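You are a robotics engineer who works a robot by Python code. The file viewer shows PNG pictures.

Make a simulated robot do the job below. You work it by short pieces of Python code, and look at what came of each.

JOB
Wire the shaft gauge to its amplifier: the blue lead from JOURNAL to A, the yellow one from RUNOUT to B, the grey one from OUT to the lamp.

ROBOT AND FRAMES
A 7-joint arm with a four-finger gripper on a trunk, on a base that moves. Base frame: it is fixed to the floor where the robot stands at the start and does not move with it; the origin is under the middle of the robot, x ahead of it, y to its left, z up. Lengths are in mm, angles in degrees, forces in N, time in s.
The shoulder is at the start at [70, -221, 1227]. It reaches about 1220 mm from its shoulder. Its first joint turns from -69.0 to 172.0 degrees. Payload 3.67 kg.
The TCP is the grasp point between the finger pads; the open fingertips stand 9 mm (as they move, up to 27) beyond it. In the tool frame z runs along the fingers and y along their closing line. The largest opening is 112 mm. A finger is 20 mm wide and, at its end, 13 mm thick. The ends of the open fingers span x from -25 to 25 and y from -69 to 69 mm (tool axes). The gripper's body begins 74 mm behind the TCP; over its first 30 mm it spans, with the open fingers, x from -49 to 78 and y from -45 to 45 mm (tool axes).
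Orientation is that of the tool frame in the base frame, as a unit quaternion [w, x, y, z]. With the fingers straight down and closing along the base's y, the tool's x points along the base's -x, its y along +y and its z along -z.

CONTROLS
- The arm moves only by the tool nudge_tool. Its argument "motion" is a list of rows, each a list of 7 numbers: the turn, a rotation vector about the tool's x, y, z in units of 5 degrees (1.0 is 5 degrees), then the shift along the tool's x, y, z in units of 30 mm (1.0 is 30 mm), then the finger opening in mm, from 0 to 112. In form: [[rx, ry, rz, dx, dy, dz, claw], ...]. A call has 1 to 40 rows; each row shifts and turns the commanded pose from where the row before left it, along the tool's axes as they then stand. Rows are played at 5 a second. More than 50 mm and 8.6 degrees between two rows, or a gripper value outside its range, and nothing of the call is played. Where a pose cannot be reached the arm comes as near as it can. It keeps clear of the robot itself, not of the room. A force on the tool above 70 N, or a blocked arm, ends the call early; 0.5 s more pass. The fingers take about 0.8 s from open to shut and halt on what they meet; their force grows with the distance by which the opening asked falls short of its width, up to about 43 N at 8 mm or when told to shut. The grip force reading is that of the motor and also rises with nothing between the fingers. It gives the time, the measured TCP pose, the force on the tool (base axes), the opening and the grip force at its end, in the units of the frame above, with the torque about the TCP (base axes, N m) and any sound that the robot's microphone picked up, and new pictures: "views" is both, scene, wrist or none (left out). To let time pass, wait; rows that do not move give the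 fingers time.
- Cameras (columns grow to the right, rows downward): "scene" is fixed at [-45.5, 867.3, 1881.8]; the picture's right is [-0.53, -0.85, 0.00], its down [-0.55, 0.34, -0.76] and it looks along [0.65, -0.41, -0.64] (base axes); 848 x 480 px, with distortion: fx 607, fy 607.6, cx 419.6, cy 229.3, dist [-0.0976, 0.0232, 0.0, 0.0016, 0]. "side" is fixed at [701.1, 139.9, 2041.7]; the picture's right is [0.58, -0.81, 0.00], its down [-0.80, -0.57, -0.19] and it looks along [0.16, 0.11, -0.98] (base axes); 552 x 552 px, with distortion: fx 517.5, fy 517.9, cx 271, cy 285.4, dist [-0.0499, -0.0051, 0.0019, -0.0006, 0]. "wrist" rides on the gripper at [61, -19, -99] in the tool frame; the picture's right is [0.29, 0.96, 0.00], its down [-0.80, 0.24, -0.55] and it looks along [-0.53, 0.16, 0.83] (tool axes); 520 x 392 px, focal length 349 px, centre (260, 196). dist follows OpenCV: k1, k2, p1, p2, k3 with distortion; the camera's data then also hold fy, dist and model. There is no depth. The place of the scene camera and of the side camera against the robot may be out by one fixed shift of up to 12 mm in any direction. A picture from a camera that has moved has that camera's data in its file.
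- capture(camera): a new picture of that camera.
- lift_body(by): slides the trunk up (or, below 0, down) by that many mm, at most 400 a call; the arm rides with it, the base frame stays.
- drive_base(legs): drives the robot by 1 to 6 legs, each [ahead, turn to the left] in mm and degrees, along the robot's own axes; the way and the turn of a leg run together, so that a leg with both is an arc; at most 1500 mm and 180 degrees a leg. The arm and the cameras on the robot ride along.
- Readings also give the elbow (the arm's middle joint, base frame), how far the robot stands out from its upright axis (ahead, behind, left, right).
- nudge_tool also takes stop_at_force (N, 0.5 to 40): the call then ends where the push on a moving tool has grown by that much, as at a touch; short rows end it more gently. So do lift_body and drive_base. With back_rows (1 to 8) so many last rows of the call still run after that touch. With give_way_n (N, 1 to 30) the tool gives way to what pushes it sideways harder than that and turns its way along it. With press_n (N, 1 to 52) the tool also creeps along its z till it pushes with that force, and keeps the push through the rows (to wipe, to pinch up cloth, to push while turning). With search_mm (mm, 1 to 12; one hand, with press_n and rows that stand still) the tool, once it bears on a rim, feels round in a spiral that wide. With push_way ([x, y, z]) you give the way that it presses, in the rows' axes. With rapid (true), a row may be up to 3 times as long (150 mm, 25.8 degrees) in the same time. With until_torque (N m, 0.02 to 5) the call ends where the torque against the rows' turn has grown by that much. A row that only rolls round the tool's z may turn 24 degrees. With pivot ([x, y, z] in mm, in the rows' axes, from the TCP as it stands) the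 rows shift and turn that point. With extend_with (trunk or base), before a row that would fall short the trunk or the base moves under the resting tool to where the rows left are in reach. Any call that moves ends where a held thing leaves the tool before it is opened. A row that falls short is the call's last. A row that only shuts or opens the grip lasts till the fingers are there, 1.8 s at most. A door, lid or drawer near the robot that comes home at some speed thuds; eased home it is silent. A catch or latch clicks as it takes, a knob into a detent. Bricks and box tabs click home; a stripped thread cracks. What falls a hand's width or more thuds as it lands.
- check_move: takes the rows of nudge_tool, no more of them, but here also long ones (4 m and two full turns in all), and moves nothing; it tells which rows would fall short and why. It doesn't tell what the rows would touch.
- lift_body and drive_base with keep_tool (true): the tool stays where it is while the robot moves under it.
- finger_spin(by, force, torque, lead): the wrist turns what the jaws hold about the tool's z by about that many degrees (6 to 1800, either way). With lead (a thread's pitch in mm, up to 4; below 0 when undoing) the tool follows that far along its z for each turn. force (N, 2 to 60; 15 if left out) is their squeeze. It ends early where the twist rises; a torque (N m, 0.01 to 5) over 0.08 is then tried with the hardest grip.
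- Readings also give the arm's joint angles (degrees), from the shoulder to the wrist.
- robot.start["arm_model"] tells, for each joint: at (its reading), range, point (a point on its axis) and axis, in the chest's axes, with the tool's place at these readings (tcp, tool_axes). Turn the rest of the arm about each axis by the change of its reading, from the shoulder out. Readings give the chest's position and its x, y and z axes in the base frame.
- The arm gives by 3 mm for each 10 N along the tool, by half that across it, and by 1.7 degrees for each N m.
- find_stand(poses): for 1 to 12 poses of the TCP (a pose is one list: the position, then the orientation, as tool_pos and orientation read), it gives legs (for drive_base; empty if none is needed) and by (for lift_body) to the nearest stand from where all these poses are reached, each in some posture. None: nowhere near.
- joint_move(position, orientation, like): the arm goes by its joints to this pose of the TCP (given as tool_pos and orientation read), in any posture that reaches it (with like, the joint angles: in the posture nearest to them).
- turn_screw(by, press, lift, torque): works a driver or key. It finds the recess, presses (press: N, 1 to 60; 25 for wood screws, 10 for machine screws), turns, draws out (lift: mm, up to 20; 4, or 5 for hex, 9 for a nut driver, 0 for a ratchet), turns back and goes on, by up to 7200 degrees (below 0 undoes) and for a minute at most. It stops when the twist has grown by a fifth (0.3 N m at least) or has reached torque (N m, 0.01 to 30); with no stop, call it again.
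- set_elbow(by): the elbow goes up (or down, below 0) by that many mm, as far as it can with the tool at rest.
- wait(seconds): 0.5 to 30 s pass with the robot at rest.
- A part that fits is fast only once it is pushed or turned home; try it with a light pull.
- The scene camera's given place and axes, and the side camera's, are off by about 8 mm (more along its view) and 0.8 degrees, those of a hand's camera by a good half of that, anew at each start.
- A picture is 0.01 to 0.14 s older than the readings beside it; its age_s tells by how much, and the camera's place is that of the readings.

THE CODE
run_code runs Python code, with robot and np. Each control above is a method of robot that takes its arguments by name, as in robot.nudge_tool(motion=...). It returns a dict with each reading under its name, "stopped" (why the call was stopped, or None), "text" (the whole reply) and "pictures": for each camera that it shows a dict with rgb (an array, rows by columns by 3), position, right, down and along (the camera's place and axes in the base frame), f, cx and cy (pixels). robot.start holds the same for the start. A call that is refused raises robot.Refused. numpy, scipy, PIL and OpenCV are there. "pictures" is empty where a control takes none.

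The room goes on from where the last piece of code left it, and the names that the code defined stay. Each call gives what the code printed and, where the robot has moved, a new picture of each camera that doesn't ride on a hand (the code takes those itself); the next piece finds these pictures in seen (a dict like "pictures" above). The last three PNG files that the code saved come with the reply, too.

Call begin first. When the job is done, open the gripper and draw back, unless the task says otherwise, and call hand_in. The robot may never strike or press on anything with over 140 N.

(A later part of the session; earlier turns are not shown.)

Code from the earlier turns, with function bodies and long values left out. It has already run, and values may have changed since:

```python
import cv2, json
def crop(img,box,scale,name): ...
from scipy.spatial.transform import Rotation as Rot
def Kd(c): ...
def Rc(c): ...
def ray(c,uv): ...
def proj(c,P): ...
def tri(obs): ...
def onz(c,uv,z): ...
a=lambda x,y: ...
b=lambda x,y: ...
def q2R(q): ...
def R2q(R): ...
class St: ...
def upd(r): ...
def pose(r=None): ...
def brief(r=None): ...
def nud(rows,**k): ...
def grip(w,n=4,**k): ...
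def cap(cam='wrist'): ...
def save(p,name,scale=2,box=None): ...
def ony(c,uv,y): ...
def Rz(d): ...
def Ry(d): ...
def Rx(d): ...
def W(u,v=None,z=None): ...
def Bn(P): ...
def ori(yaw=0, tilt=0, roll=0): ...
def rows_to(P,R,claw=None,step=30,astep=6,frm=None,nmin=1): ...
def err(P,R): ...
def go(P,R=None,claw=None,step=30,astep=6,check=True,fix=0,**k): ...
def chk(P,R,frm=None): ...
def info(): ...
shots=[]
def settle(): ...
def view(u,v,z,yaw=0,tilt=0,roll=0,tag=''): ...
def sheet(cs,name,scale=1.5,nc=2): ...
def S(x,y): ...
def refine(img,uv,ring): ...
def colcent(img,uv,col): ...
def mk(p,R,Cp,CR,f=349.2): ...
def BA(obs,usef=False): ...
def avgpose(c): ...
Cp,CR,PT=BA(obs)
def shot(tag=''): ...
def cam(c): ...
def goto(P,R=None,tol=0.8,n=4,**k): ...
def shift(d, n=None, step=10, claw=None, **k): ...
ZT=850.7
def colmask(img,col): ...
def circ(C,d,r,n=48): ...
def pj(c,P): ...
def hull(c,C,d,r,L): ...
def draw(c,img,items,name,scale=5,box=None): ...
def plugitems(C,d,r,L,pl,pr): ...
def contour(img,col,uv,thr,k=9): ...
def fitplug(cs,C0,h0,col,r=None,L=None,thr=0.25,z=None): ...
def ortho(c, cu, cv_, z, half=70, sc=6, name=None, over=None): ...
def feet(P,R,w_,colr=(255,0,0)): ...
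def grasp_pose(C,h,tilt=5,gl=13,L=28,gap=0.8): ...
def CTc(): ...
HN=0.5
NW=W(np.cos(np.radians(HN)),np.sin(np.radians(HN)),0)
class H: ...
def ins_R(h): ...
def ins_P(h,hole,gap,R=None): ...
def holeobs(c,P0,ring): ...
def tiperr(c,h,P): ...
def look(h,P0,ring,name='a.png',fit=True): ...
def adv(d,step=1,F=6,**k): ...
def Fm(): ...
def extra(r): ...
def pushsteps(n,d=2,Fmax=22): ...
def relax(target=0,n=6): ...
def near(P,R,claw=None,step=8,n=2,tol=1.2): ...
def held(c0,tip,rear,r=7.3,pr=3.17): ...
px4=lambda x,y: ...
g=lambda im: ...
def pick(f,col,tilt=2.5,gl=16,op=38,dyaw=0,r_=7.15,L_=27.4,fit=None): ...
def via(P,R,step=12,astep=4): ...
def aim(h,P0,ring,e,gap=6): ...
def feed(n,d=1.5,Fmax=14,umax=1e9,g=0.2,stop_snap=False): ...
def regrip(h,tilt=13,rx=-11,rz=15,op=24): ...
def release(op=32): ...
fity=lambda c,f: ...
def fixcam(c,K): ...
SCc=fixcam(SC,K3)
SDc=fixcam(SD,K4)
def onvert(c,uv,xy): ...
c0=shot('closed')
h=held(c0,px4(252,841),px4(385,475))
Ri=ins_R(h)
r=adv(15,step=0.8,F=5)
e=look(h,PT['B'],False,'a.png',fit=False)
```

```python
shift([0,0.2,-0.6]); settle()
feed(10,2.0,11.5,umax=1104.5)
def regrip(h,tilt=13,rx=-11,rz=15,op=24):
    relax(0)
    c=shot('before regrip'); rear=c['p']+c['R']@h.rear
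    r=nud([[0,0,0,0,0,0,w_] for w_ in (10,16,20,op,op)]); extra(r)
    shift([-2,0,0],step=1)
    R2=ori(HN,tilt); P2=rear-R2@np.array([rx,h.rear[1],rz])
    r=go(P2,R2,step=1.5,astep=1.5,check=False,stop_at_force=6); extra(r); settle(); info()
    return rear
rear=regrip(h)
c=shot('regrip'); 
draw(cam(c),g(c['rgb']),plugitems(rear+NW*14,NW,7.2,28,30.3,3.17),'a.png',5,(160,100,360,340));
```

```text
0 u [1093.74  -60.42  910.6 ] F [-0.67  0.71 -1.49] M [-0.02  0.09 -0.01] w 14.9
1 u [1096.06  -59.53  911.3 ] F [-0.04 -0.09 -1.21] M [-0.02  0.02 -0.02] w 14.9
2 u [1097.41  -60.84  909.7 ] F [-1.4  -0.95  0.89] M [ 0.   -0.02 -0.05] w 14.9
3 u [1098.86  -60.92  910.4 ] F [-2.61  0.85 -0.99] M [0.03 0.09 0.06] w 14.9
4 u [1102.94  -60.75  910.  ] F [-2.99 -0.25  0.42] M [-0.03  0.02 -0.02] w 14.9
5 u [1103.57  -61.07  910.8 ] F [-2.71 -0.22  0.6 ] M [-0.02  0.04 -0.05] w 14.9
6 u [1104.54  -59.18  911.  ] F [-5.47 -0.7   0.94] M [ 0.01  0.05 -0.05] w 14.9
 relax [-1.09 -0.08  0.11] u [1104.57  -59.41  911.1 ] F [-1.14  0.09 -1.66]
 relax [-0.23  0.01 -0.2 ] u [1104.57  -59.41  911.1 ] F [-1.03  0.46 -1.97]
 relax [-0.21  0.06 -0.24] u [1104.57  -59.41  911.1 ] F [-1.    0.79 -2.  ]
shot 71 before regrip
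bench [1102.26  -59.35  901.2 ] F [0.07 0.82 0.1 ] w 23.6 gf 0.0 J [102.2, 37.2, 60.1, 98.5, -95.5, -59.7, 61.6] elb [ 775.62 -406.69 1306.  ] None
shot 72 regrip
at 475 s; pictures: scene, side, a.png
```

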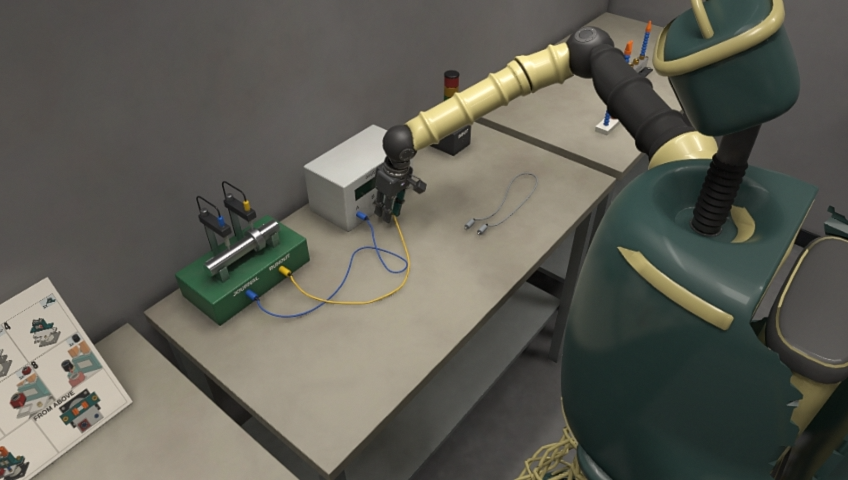

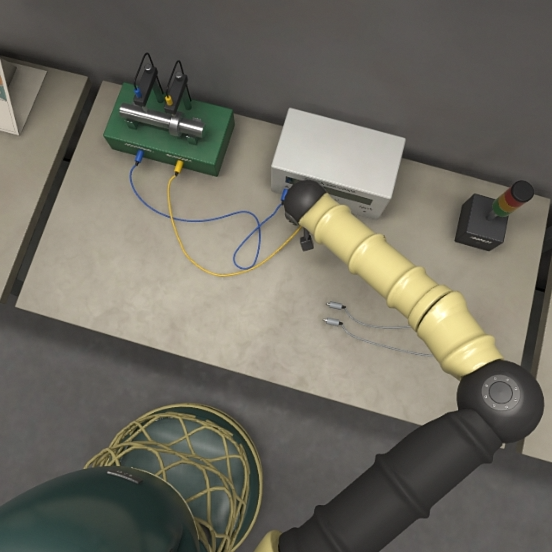

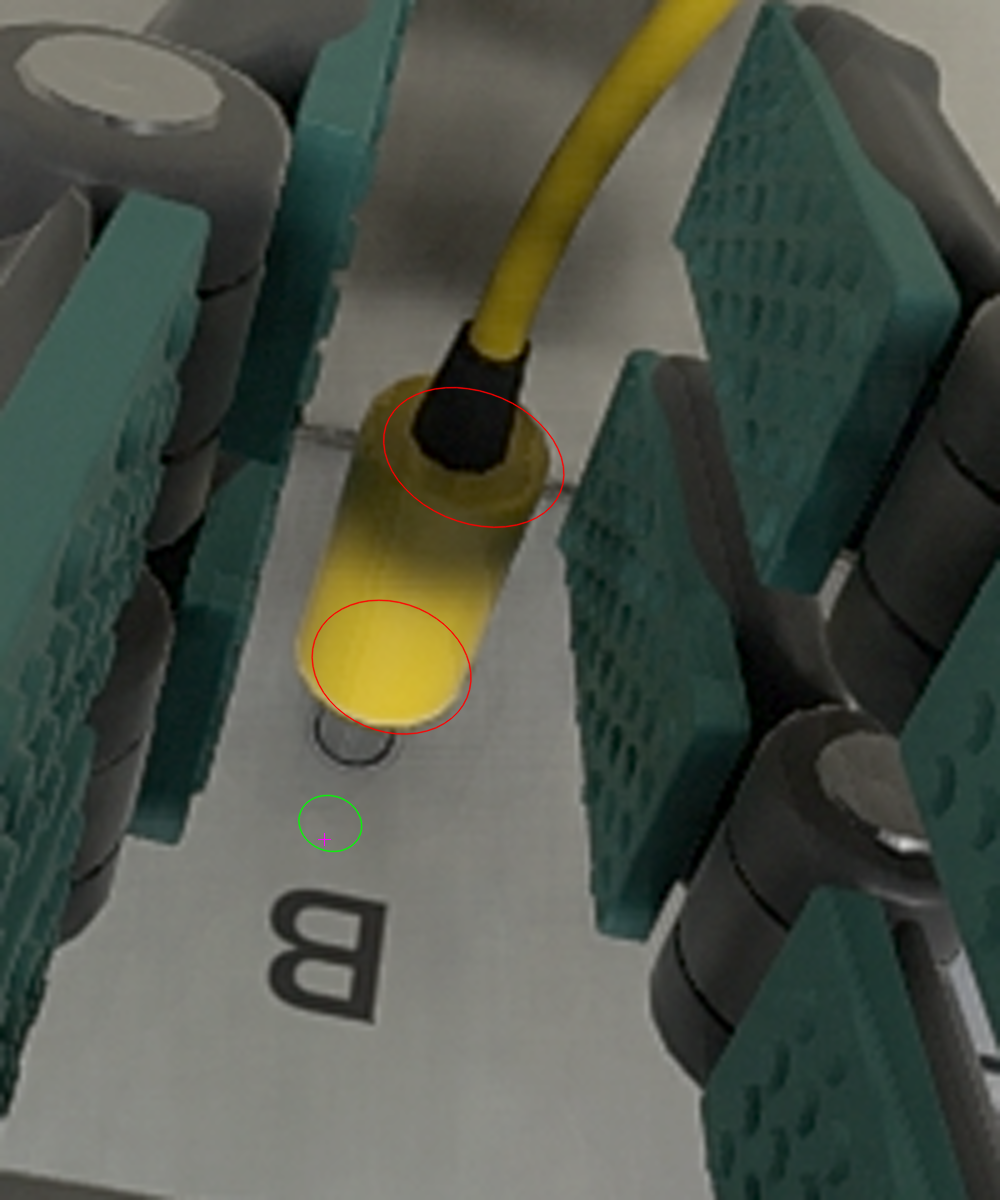

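```python
shift([0,-0.4,0])
r=nud([[0,0,0,0,0,0,w_] for w_ in (20,16,12,8,4,0,0,0,0)]); extra(r); info()
feed(4,2.2,13.5)
feed(14,1.2,15.5)
c=shot('home'); save(g(c['rgb']),'a.png',5,(160,100,360,340))
```

```text
bench [1102.73  -59.51  901.5 ] F [-1.73  1.13 -0.1 ] w 14.4 gf 43.0 J [102.1, 37.2, 60.1, 98.3, -95.1, -59.6, 61.2] elb [ 775.62 -406.69 1306.  ] None
0 u [1102.94  -57.68  901.3 ] F [-5.06 -1.38  0.  ] M [-0.    0.17 -0.08] w 14.4
1 u [1104.43  -57.66  900.6 ] F [-8.38 -1.69  0.21] M [-0.01  0.14 -0.11] w 14.4
2 u [1105.9   -59.23  902.  ] F [-12.2    1.03   0.05] M [0.03 0.23 0.09] w 14.4
3 u [1106.48  -60.6   901.  ] F [-8.59  0.89 -0.39] M [0.02 0.19 0.06] w 14.4
0 u [1108.84  -58.98  901.4 ] F [-9.37  0.53 -0.48] M [0.01 0.17 0.04] w 14.4
1 u [1111.12  -59.13  902.3 ] F [-8.82  1.5   0.1 ] M [0.02 0.21 0.09] w 14.4
2 u [1111.46  -59.67  902.2 ] F [-8.1   0.26  0.24] M [0.01 0.07 0.02] w 14.4
3 u [1112.34  -59.87  901.4 ] F [-8.75  0.31  0.1 ] M [0.   0.19 0.01] w 14.4
  >> ['heard: snap']
4 u [1115.22  -60.13  903.1 ] F [-8.82  0.83  0.15] M [0.   0.16 0.04] w 14.4
5 u [1115.62  -58.36  901.8 ] F [-11.74   0.42   0.33] M [-0.01  0.15  0.01] w 14.4
6 u [1115.65  -58.27  901.9 ] F [-15.04  -0.58   0.21] M [ 0.01  0.15 -0.02] w 14.4
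7 u [1115.65  -58.27  902.  ] F [-19.48  -0.11  -0.23] M [-0.04  0.19 -0.01] w 14.4
shot 73 home
at 491 s; pictures: scene, side, a.png
```

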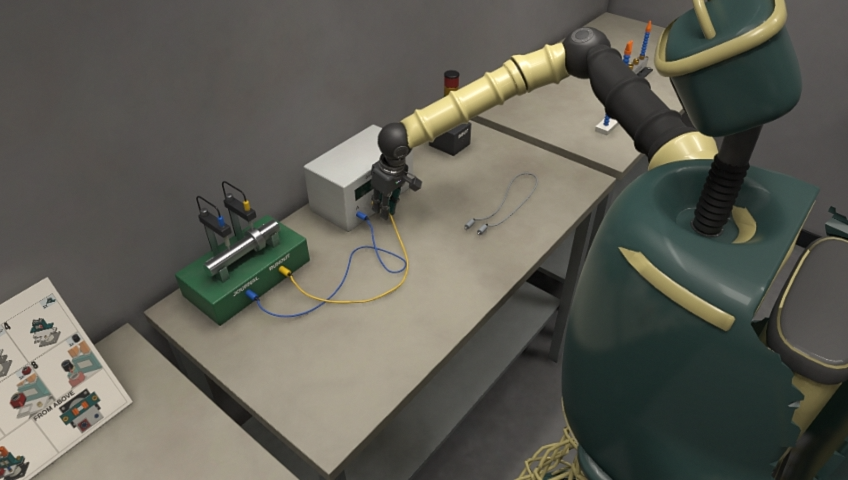

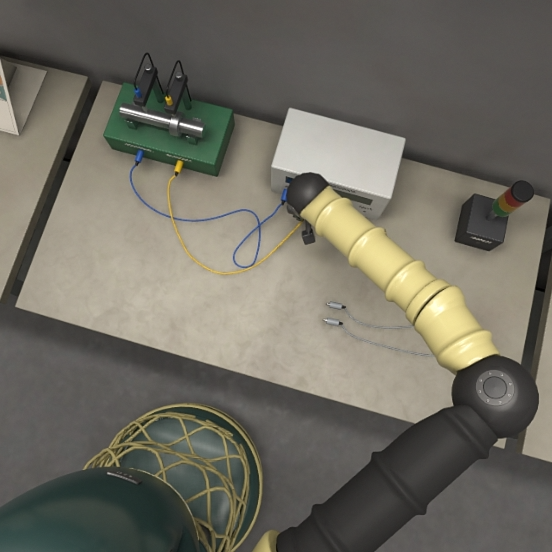

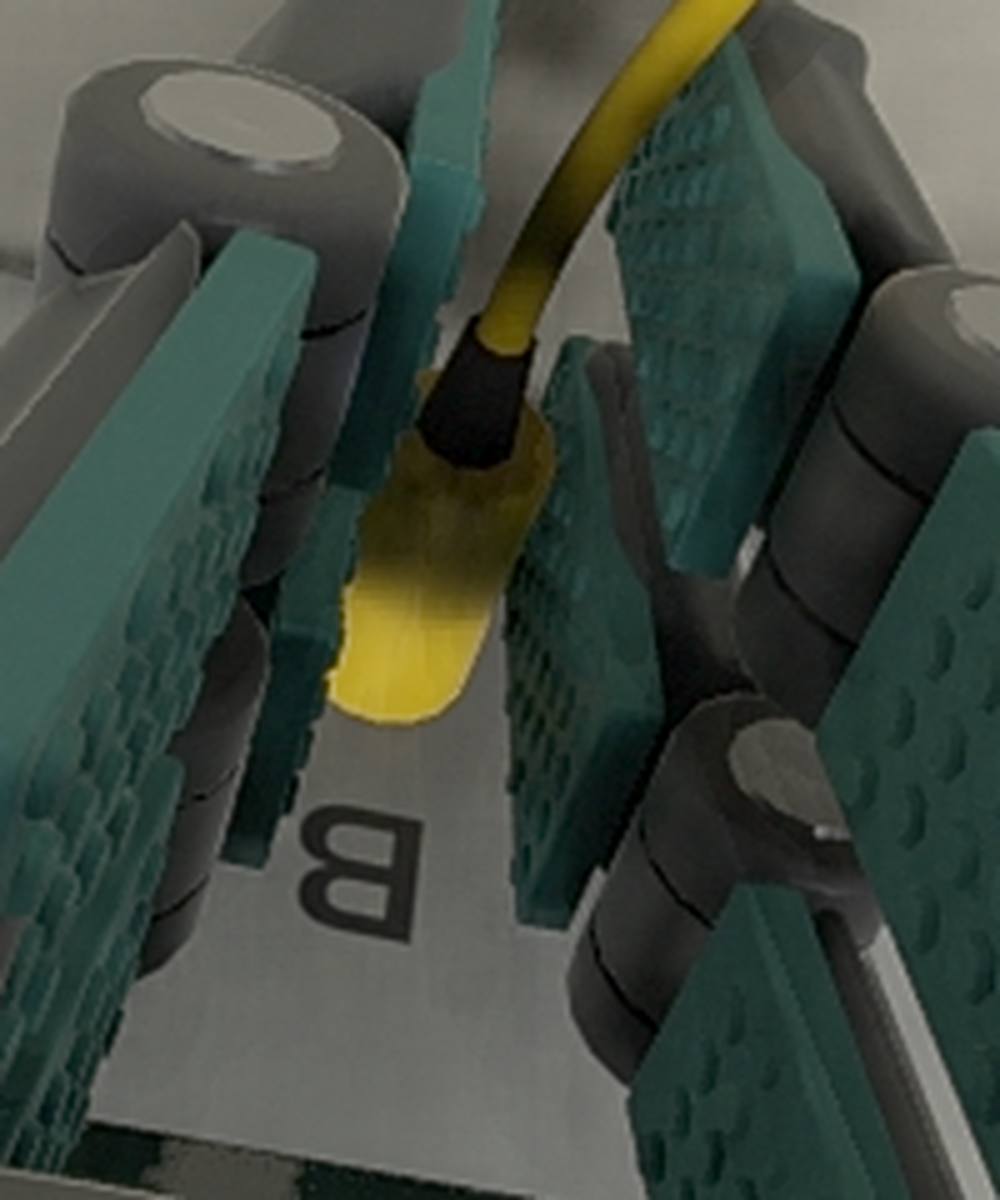

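```python
c=release(); save(g(c['rgb']),'b.png',3,(160,100,360,340))
go(W(930,-190,980),ori(60,3),step=25,check=False)
go(W(905,-210,905),ori(90,3),claw=90,step=15,check=False); settle(); info()
c=shot('grey'); save(c,'a.png',5,(150,70,400,260))
mm=colmask(c['rgb'],'g'); save(np.clip(mm*800+128,0,255).astype(np.uint8),'c.png',4,(150,70,400,260))
```

```text
relax [-4.4  -0.01 -0.03] u [1115.65  -58.27  901.8 ] F [-7.   -0.58  0.16]
 relax [-1.9  -0.07  0.02] u [1115.56  -58.24  901.6 ] F [ 0.97 -0.17  0.21]
 relax [-0.31 -0.02  0.03] u [1115.52  -58.33  901.6 ] F [3.63 0.48 0.33]
 relax [0.23 0.06 0.04] u [1115.56  -58.24  901.6 ] F [ 1.35 -0.43  0.05]
 relax [-0.23 -0.05  0.01] u [1115.56  -58.24  901.6 ] F [ 1.54 -0.38  0.31]
 relax [ 0.31 -0.05  0.04] u [1115.56  -58.24  901.6 ] F [ 1.44 -0.9   0.4 ]
 relax [ 0.29 -0.11  0.05] u [1115.62  -58.36  901.7 ] F [-0.53  0.71 -0.44]
shot 74 released
bench [1061.66  -58.62  962.  ] F [-0.23 -0.35  0.3 ] w 32.0 gf 0.1 J [107.2, 40.6, 60.9, 106.1, -94.5, -63.1, 64.3] elb [ 751.39 -434.49 1337.9 ] None
bench [ 905.55 -209.65  902.8 ] F [-0.29 -0.53 -0.9 ] w 90.0 gf 0.1 J [107.4, 62.0, 55.5, 118.7, -89.7, -67.3, -37.2] elb [ 609.61 -560.64 1295.6 ] None
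shot 75 grey
at 509 s; pictures: scene, side, b.png, a.png, c.png
```

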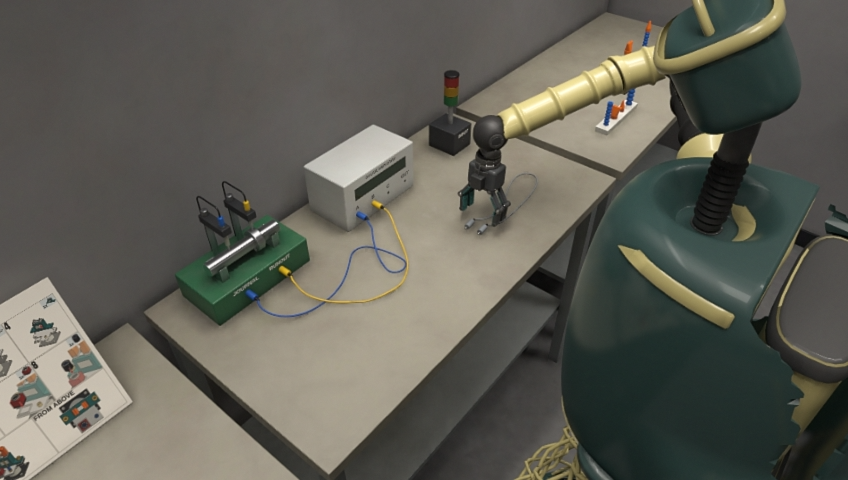

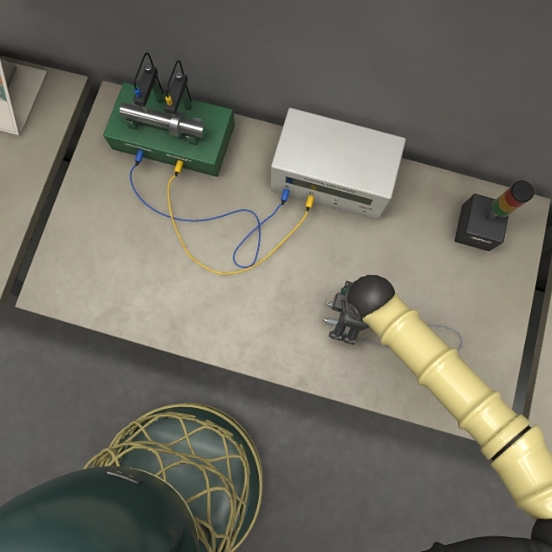

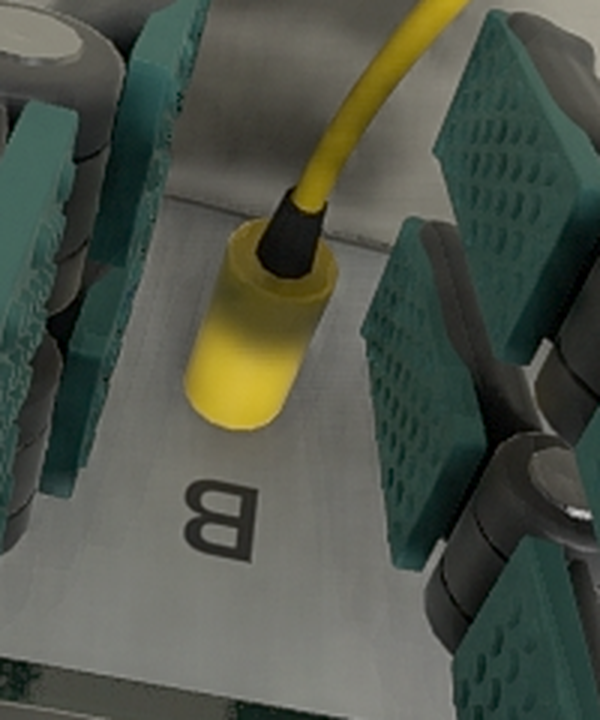

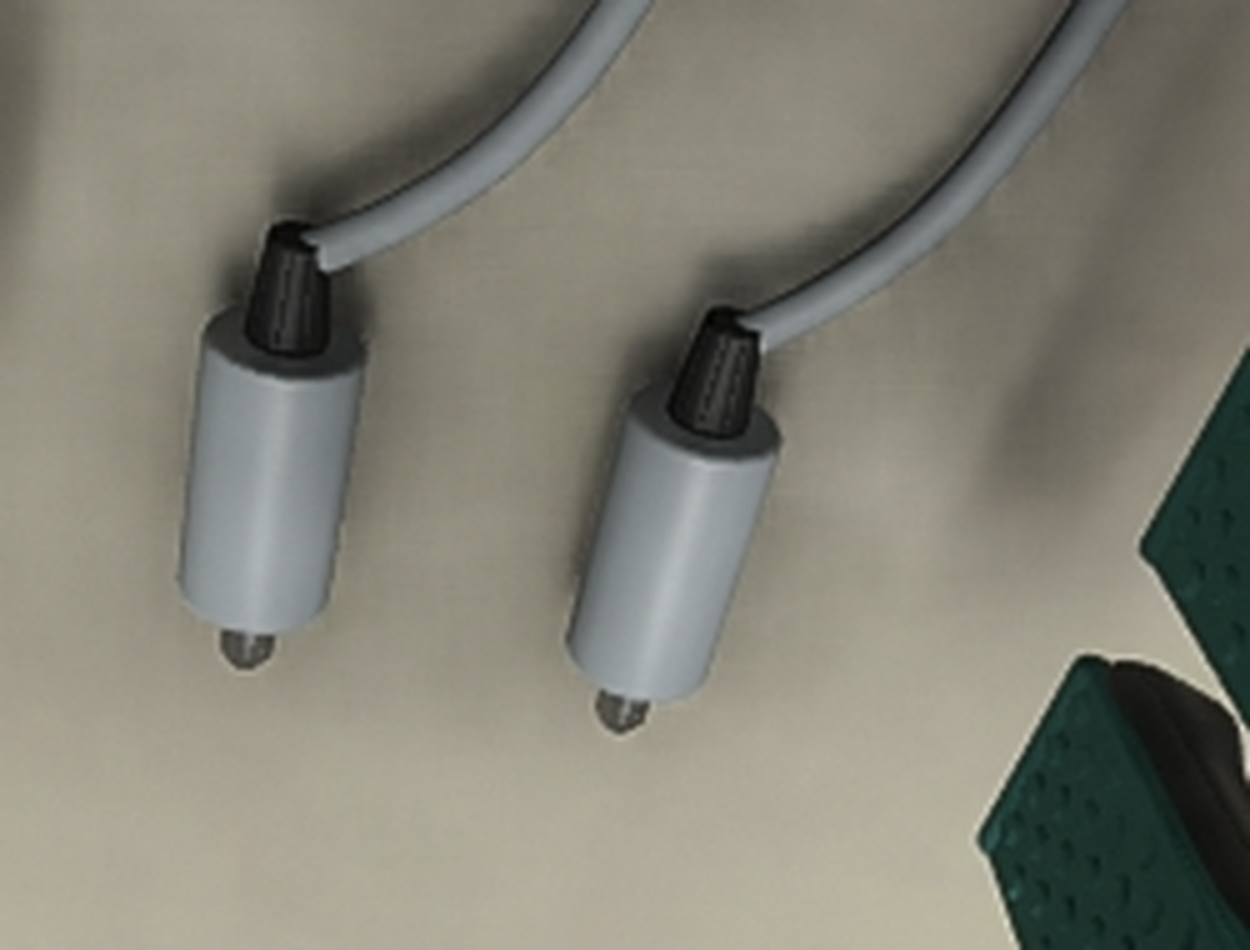

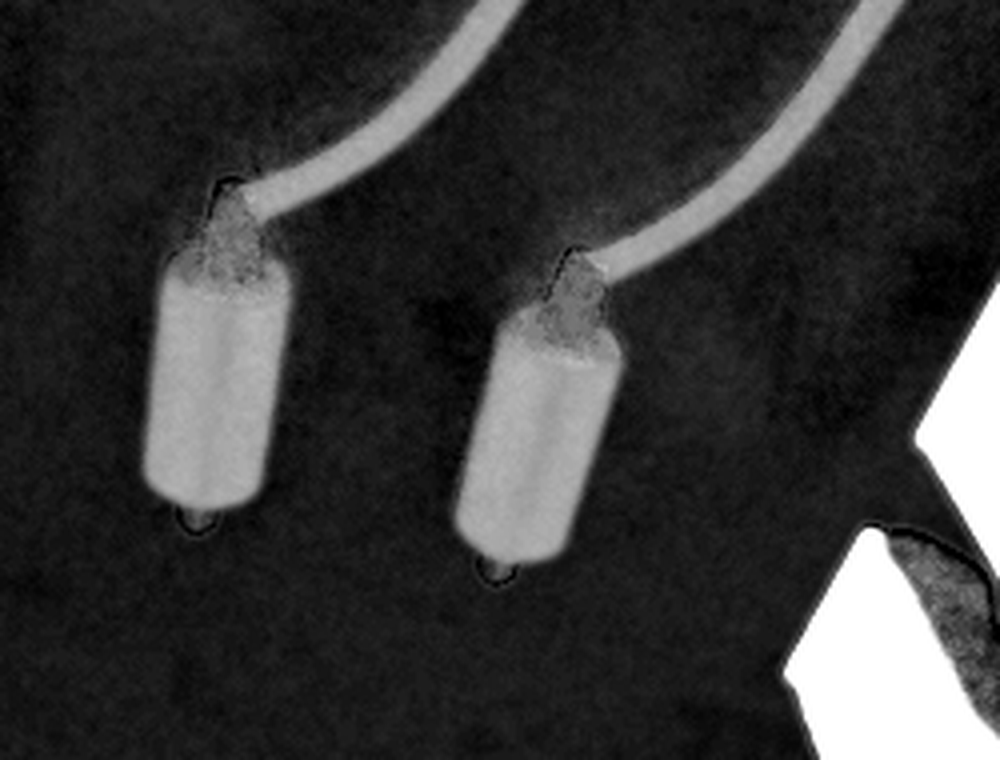

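```python
_cm=colmask
def colmask(img,col):
    if col!='g': return _cm(img,col)
    im=cv2.GaussianBlur(img.astype(float),(0,0),0.5); R_,G_,B_=im[...,0],im[...,1],im[...,2]
    m=(B_-R_)/(B_+15); m[(G_-R_)/(G_+15)>0.17]=-0.2; m[B_<38]=-0.2; return m
fitg=lambda c,f: fitplug([c],f[0],f[2],'g',r=7.25,L=27.5,thr=-0.025)
G1=onz(cam(c),(150+272/5,70+470/5),ZT+7.2); G2=onz(cam(c),(150+672/5,70+545/5),ZT+7.2)
fg1=fitplug([c],G1,95,'g',thr=-0.025); fg2=fitplug([c],G2,95,'g',thr=-0.025)
draw(cam(c),c['rgb'],plugitems(fg1[0],fg1[1],7.2,28,9.5,2.75)+plugitems(fg2[0],fg2[1],7.2,28,9.5,2.75),'b.png',7,(170,100,330,230));
ov=[]
for f_,colr in ((fg1,(255,0,0)),(fg2,(0,160,0))):
    ov+=feet(*grasp_pose(f_[0],f_[2],tilt=2,gl=18),36,colr)
ortho(shots[11],905,-210,ZT+3,name='a.png',over=ov);
```

```text
plug [ 925.71 -182.1   857.8 ] head 94.36 r 7.1 L 27.5 rms 0.56
plug [ 886.67 -185.01  857.84] head 95.03 r 7.14 L 27.09 rms 0.32
at 509 s; pictures: b.png, a.png
```

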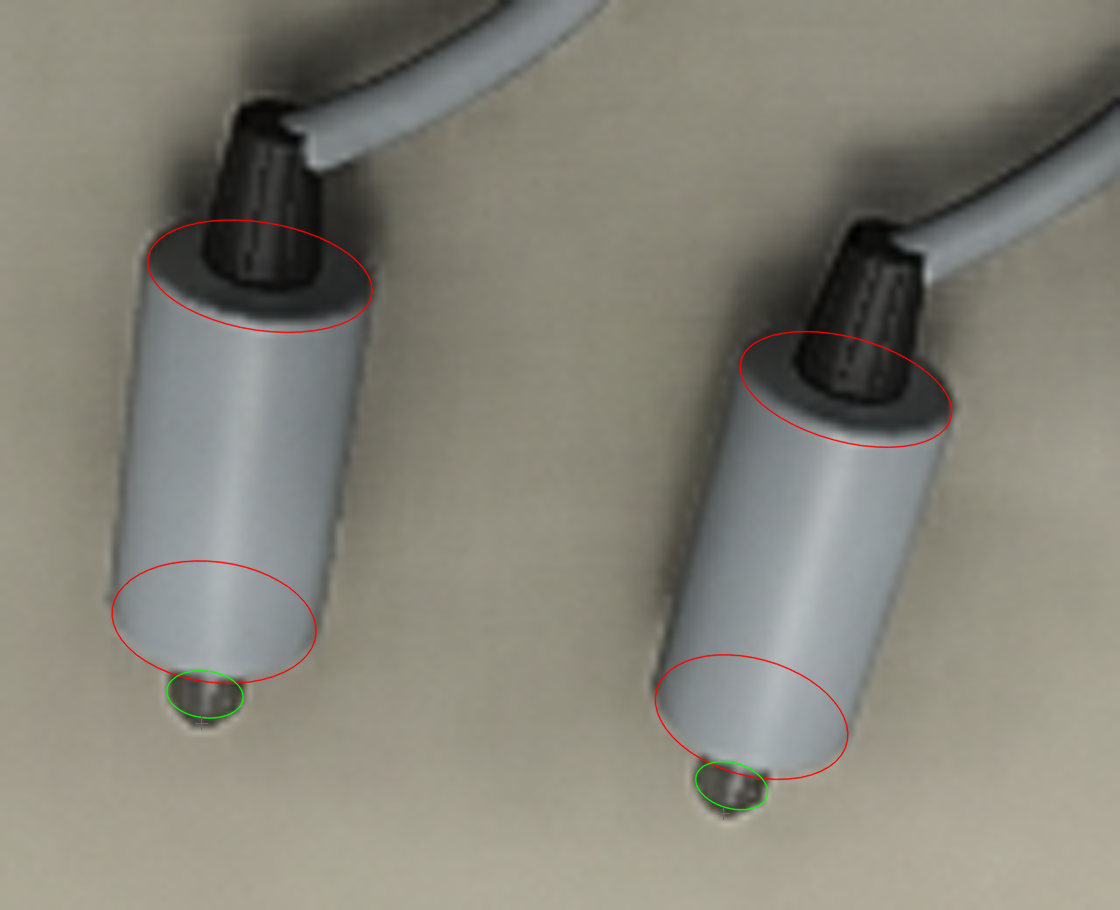

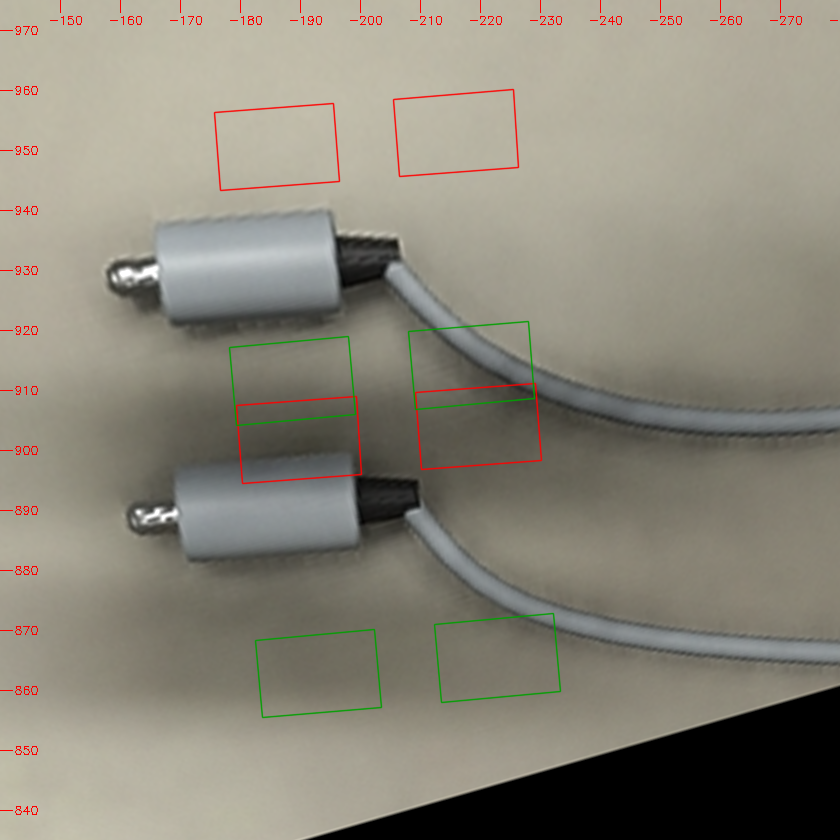

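```python
def grasp_pose2(C,h,dyaw,tilt=2,gl=16,L=28,gap=0.8):
    # turn the hand about the middle of the gripped length
    d0=W(np.cos(np.radians(h)),np.sin(np.radians(h)),0); M=C+d0*(gl/2-L/2)
    d1=W(np.cos(np.radians(h+dyaw)),np.sin(np.radians(h+dyaw)),0)
    return grasp_pose(M-d1*(gl/2-L/2),h+dyaw,tilt,gl,L,gap)
Pg,Rg=grasp_pose2(fg1[0],fg1[2],-12,gl=17)
it=[(q,colr,True) for q,colr in feet(Pg,Rg,32,(255,255,0))]
draw(cam(c),c['rgb'],it,'a.png',5,(120,20,380,240));
```

```text
at 509 s; pictures: a.png
```

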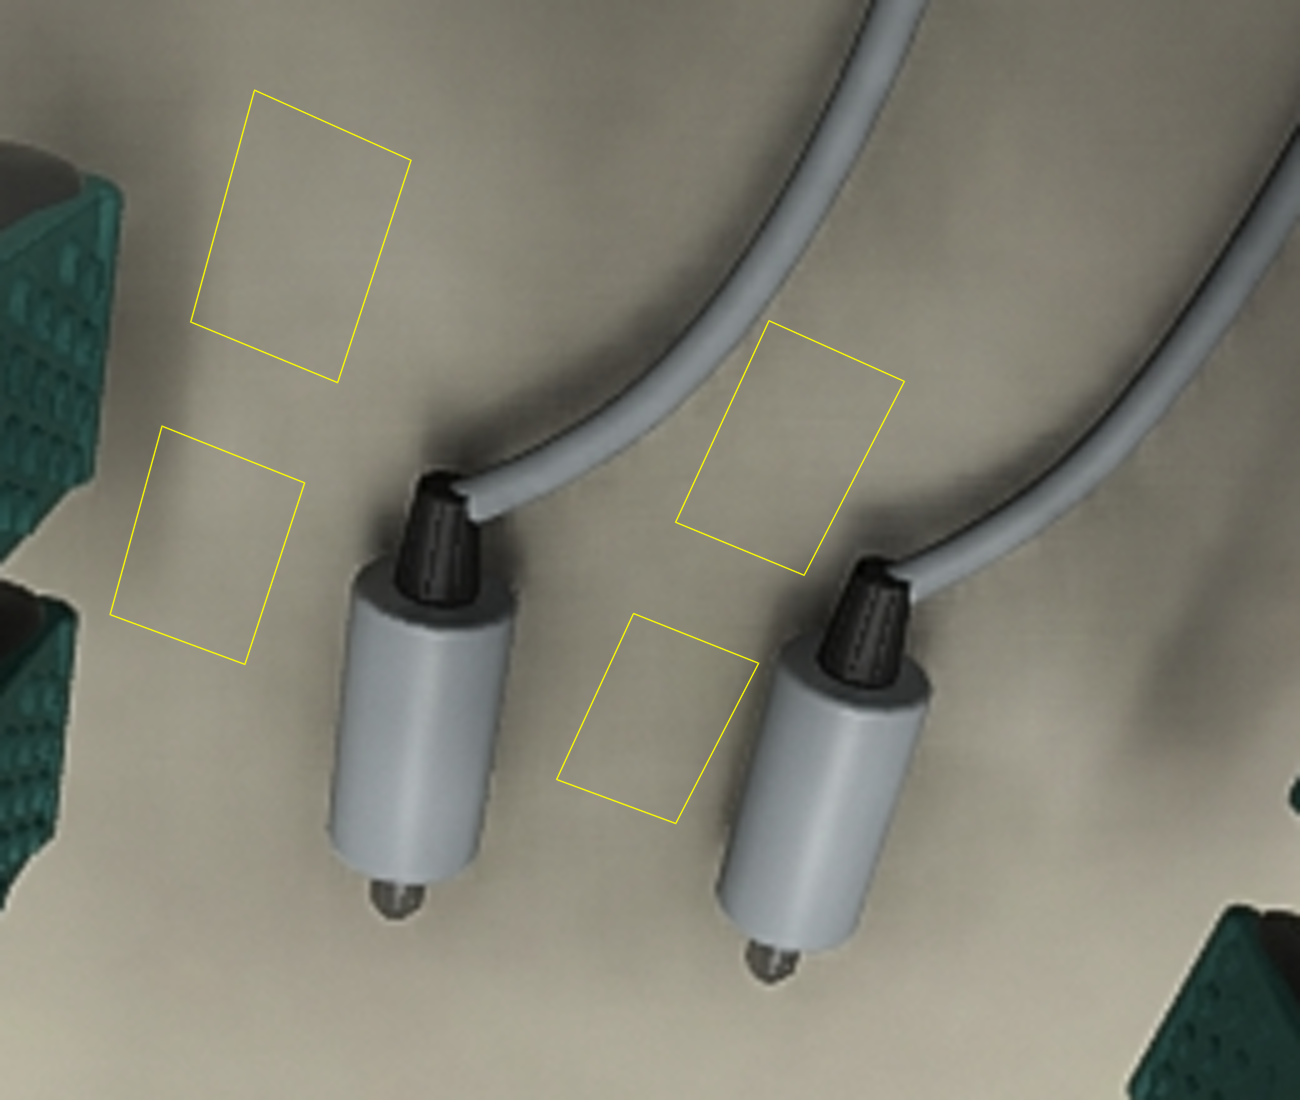

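```python
def pick2(f,fit,tilt=2,gl=16,op=32,dyaw=0):
    Pg,Rg=grasp_pose2(f[0],f[2],dyaw,tilt=tilt,gl=gl)
    near(Pg+[0,0,20],Rg,claw=op); settle()
    c=shot('pre'); f=fit(c,f); Pg,_=grasp_pose2(f[0],f[2],dyaw,tilt=tilt,gl=gl)
    e=Bn(Pg-c['p']); print('corr',e); shift([e[0],e[1],0]); shift([0,0,e[2]+4],step=2,stop_at_force=4); settle()
    c=shot('pre'); f=fit(c,f); Pg,_=grasp_pose2(f[0],f[2],dyaw,tilt=tilt,gl=gl)
    e=Bn(Pg-c['p']); print('corr',e); shift([e[0],e[1],0])
    r=shift([0,0,-8],step=0.6,stop_at_force=3); info()
    c=shot('down'); f=fit(c,f); print('centre in tool',c['R'].T@(f[0]-c['p']))
    return c,f
c,f=pick2(fg1,fitg,tilt=2.5,gl=17,op=32,dyaw=-12)
r=nud([[0,0,0,0,0,0,w_] for w_ in (26,20,14,8,2,0,0,0)]); info()
c0=shot('closed')
save(np.hstack([c['rgb'][60:320,160:360],c0['rgb'][60:320,160:360]]),'a.png',4)
```

```text
near [-0.72 -0.83 -0.33] [-0.17 -0.18  0.33]
shot 76 pre
plug [ 926.58 -181.32  857.95] head 94.51 r 7.25 L 27.5 rms 0.61
corr [  0.55  -0.91 -20.25]
shot 77 pre
plug [ 926.19 -181.87  857.95] head 94.48 r 7.25 L 27.5 rms 0.61
corr [-0.22 -0.09 -4.  ]
bench [ 922.06 -206.9   879.2 ] F [-1.   -1.35  2.9 ] w 32.6 gf 0.0 J [106.2, 59.5, 54.3, 116.2, -90.8, -64.8, -29.0] elb [ 630.03 -550.88 1288.8 ] stopped in row 11: the force on the tool changed by as much as was asked; the commanded pose now lies on the row's line, as far along as the tool got
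shot 78 down
plug [ 925.02 -182.24  857.95] head 94.31 r 7.25 L 27.5 rms 0.49
centre in tool [-23.18   1.03  21.27]
bench [ 922.55 -205.17  878.  ] F [-0.   -0.32 -0.2 ] w 15.3 gf 29.5 J [106.3, 59.5, 54.2, 116.3, -90.8, -64.8, -28.9] elb [ 632.05 -545.66 1286.1 ] None
shot 79 closed
at 520 s; pictures: scene, side, a.png
```

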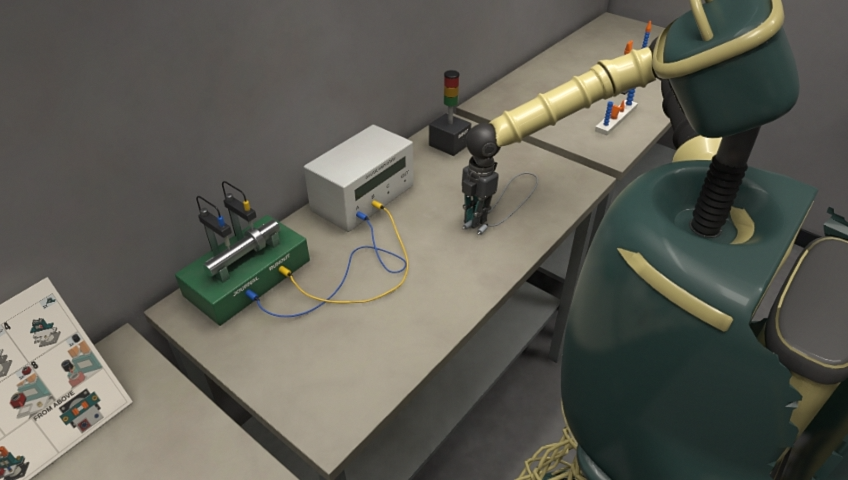

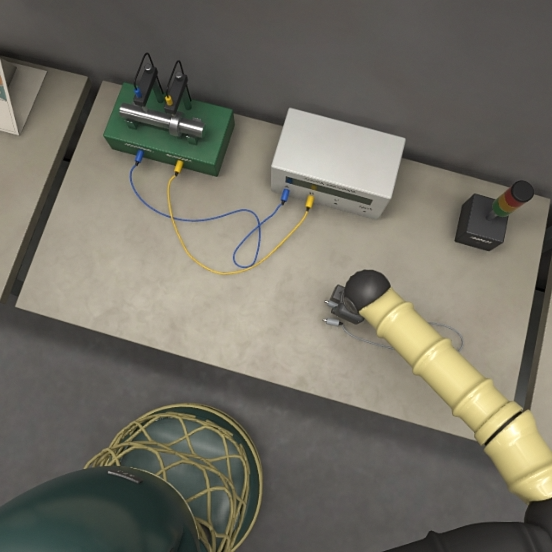

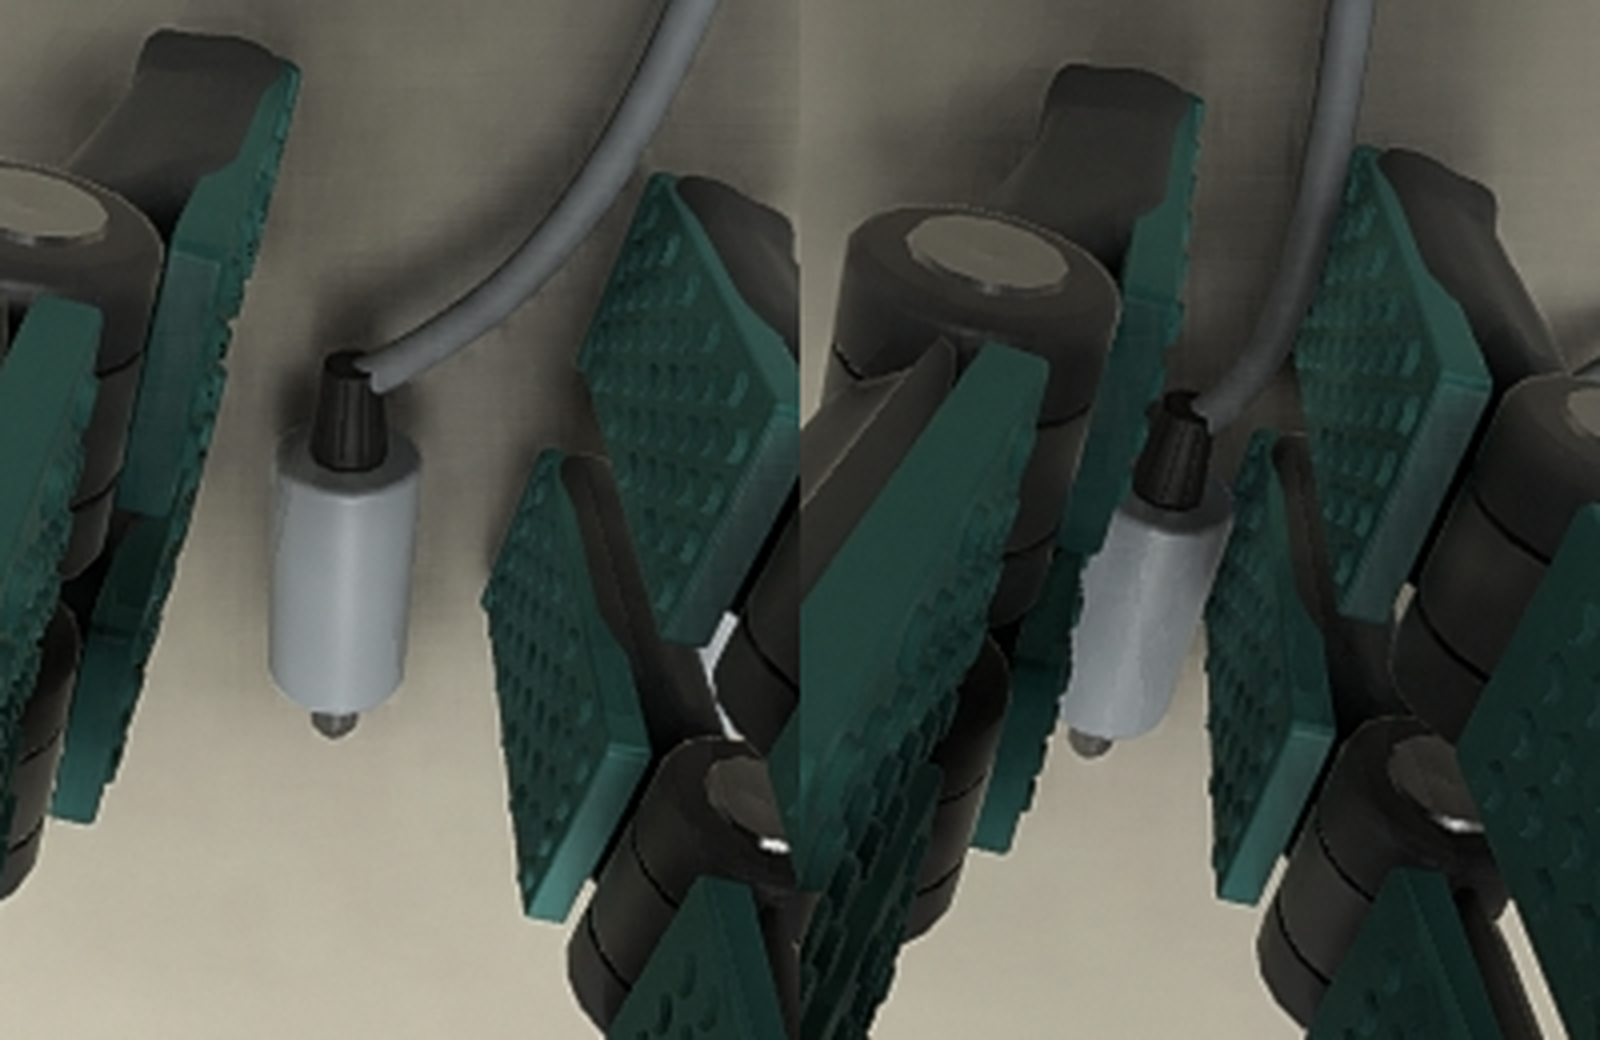

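```python
h=held(c0,px4(1090,737),px4(1170,499),pr=2.75)
shift([0,0,14],step=2); info(); c1=shot('lift')
OUT=PT['OUT']+W(3.3,0,-1.3)
Ri0=ins_R(h); Ri=Rot.from_rotvec(NW*np.radians(45)).as_matrix()@Ri0
print(Bn(ins_P(h,OUT,-9.5,Ri)), chk(ins_P(h,OUT,-9.5,Ri),Ri))
# the amplifier's right edge, from earlier wrist pictures
print('amp corner',Bn(tri([(cam(shots[8]),S(1003,819)),(cam(shots[15]),S(317,925))])[0]))
print('lamp top',Bn(tri([(SCc,a(905,70)),(SDc,b(1306,402))])[0]))
save(np.hstack([c0['rgb'][60:320,160:360],c1['rgb'][60:320,160:360]]),'a.png',3)
```

```text
ball [-47.76   1.36  21.89] rear [-13.2    1.29  20.39] len 34.59 d [-1.    0.    0.04] tilt 2.5 yaw 0.11
bench [ 924.39 -205.07  893.7 ] F [ 0.1  0.6 -0.5] w 14.9 gf 29.5 J [107.6, 59.6, 54.3, 116.6, -89.7, -65.7, -29.1] elb [ 627.76 -549.46 1298.6 ] None
shot 80 lift
[1115.99 -202.99  903.32] every row is in reach
amp corner [1153.33 -223.79  857.41]
lamp top [1202.55 -459.93 1099.39]
at 521 s; pictures: scene, side, a.png
```

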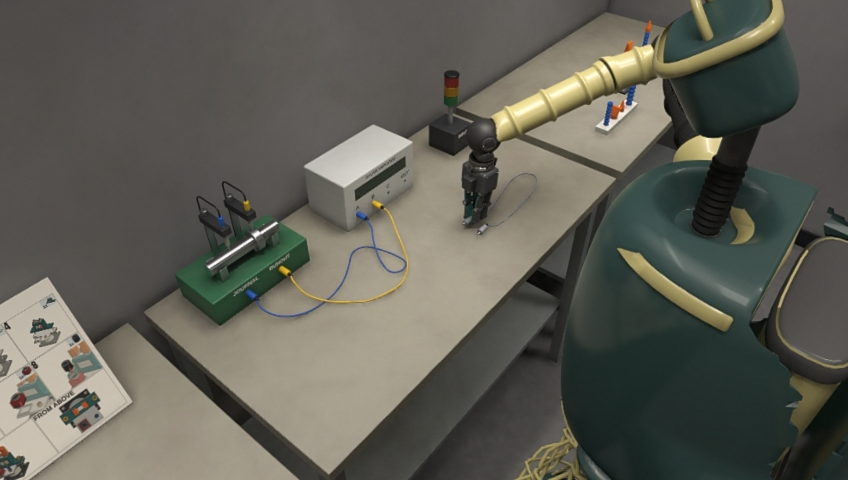

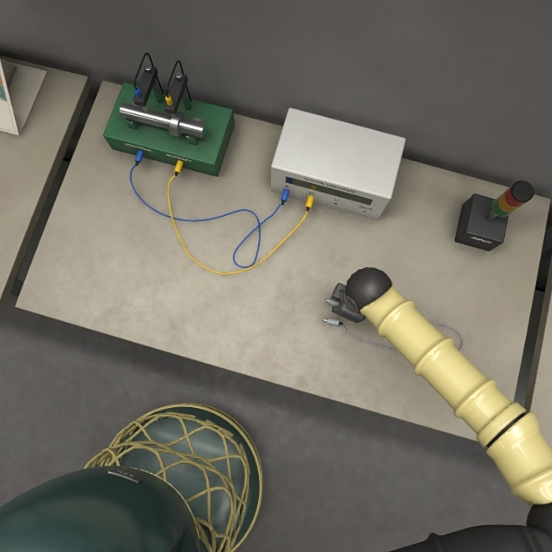

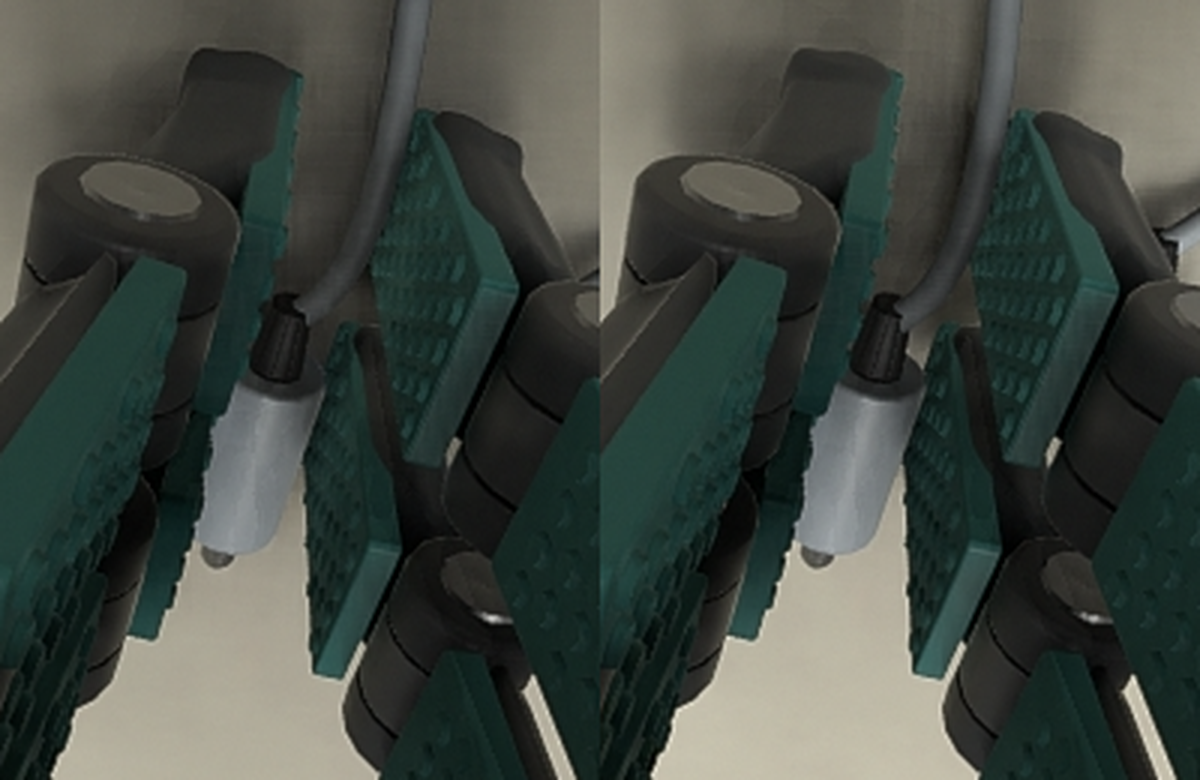

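```python
via(W(945,-205,915),ori(75,2.5),step=6)
via(W(1020,-200,920),ori(25,2.5),step=7)
via(ins_P(h,OUT,35,Ri0),Ri0,step=7); settle()
o2=[]
def hobs(P0,ring=False):
    c=shot(); uv,ax=refine(c['rgb'],pj(cam(c),P0)[0],ring); print(uv,uv-pj(cam(c),P0)[0],ax); o2.append((cam(c),uv)); return c
ca=hobs(OUT)
for ang in (15,30,45):
    Rr=Rot.from_rotvec(NW*np.radians(ang)).as_matrix()@Ri0
    via(ins_P(h,OUT,30,Rr),Rr,step=5,astep=3); settle(); cb=hobs(OUT)
P,e_=tri(o2); print(Bn(P),e_)
save(np.hstack([g(ca['rgb'][130:330,160:360]),g(cb['rgb'][130:330,160:360])]),'a.png',4)
```

```text
bench [ 942.15 -206.03  913.2 ] F [ 0.82 -0.39 -0.3 ] w 14.9 gf 29.5 J [109.2, 58.5, 54.9, 114.5, -87.4, -66.8, -24.1] elb [ 631.64 -542.55 1307.7 ] None
bench [1022.91 -198.33  921.3 ] F [-0.13 -0.38 -0.2 ] w 15.5 gf 29.7 J [107.7, 51.8, 56.0, 104.5, -84.9, -65.8, 22.8] elb [ 684.11 -507.17 1318.8 ] None
bench [1070.68 -189.05  908.4 ] F [-0.05  0.76  0.4 ] w 15.5 gf 29.9 J [106.5, 46.4, 55.6, 97.2, -82.9, -65.1, 44.6] elb [ 719.   -468.14 1315.7 ] None
shot 81 
[212.36 296.26] [-0.38 -1.31] [6.04 4.9 ]
bench [1076.49 -197.63  909.4 ] F [-0.57 -0.44 -0.1 ] w 14.9 gf 29.8 J [101.4, 51.9, 61.6, 94.1, -72.1, -59.8, 33.2] elb [ 692.5  -505.53 1283.  ] None
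shot 82 
[219.6  287.56] [-1.14 -0.54] [6.06 4.76]
bench [1076.18 -197.62  906.9 ] F [ 0.71 -1.3   0.3 ] w 14.9 gf 29.4 J [95.2, 56.0, 68.0, 91.4, -59.2, -56.3, 21.3] elb [ 664.78 -526.3  1246.1 ] None
shot 83 
[214.63 289.48] [-1.2  -0.21] [6.13 4.93]
bench [1076.53 -202.4   902.2 ] F [ 0.31 -0.32  0.9 ] w 14.9 gf 29.0 J [88.1, 58.7, 74.3, 87.6, -43.1, -55.9, 7.0] elb [ 647.3  -541.94 1199.8 ] None
shot 84 
[216.3  289.55] [-0.27  0.29] [6.11 4.92]
[1157.16 -188.38  890.3 ] [0.38 0.12 0.2  0.26]
at 536 s; pictures: scene, side, a.png
```

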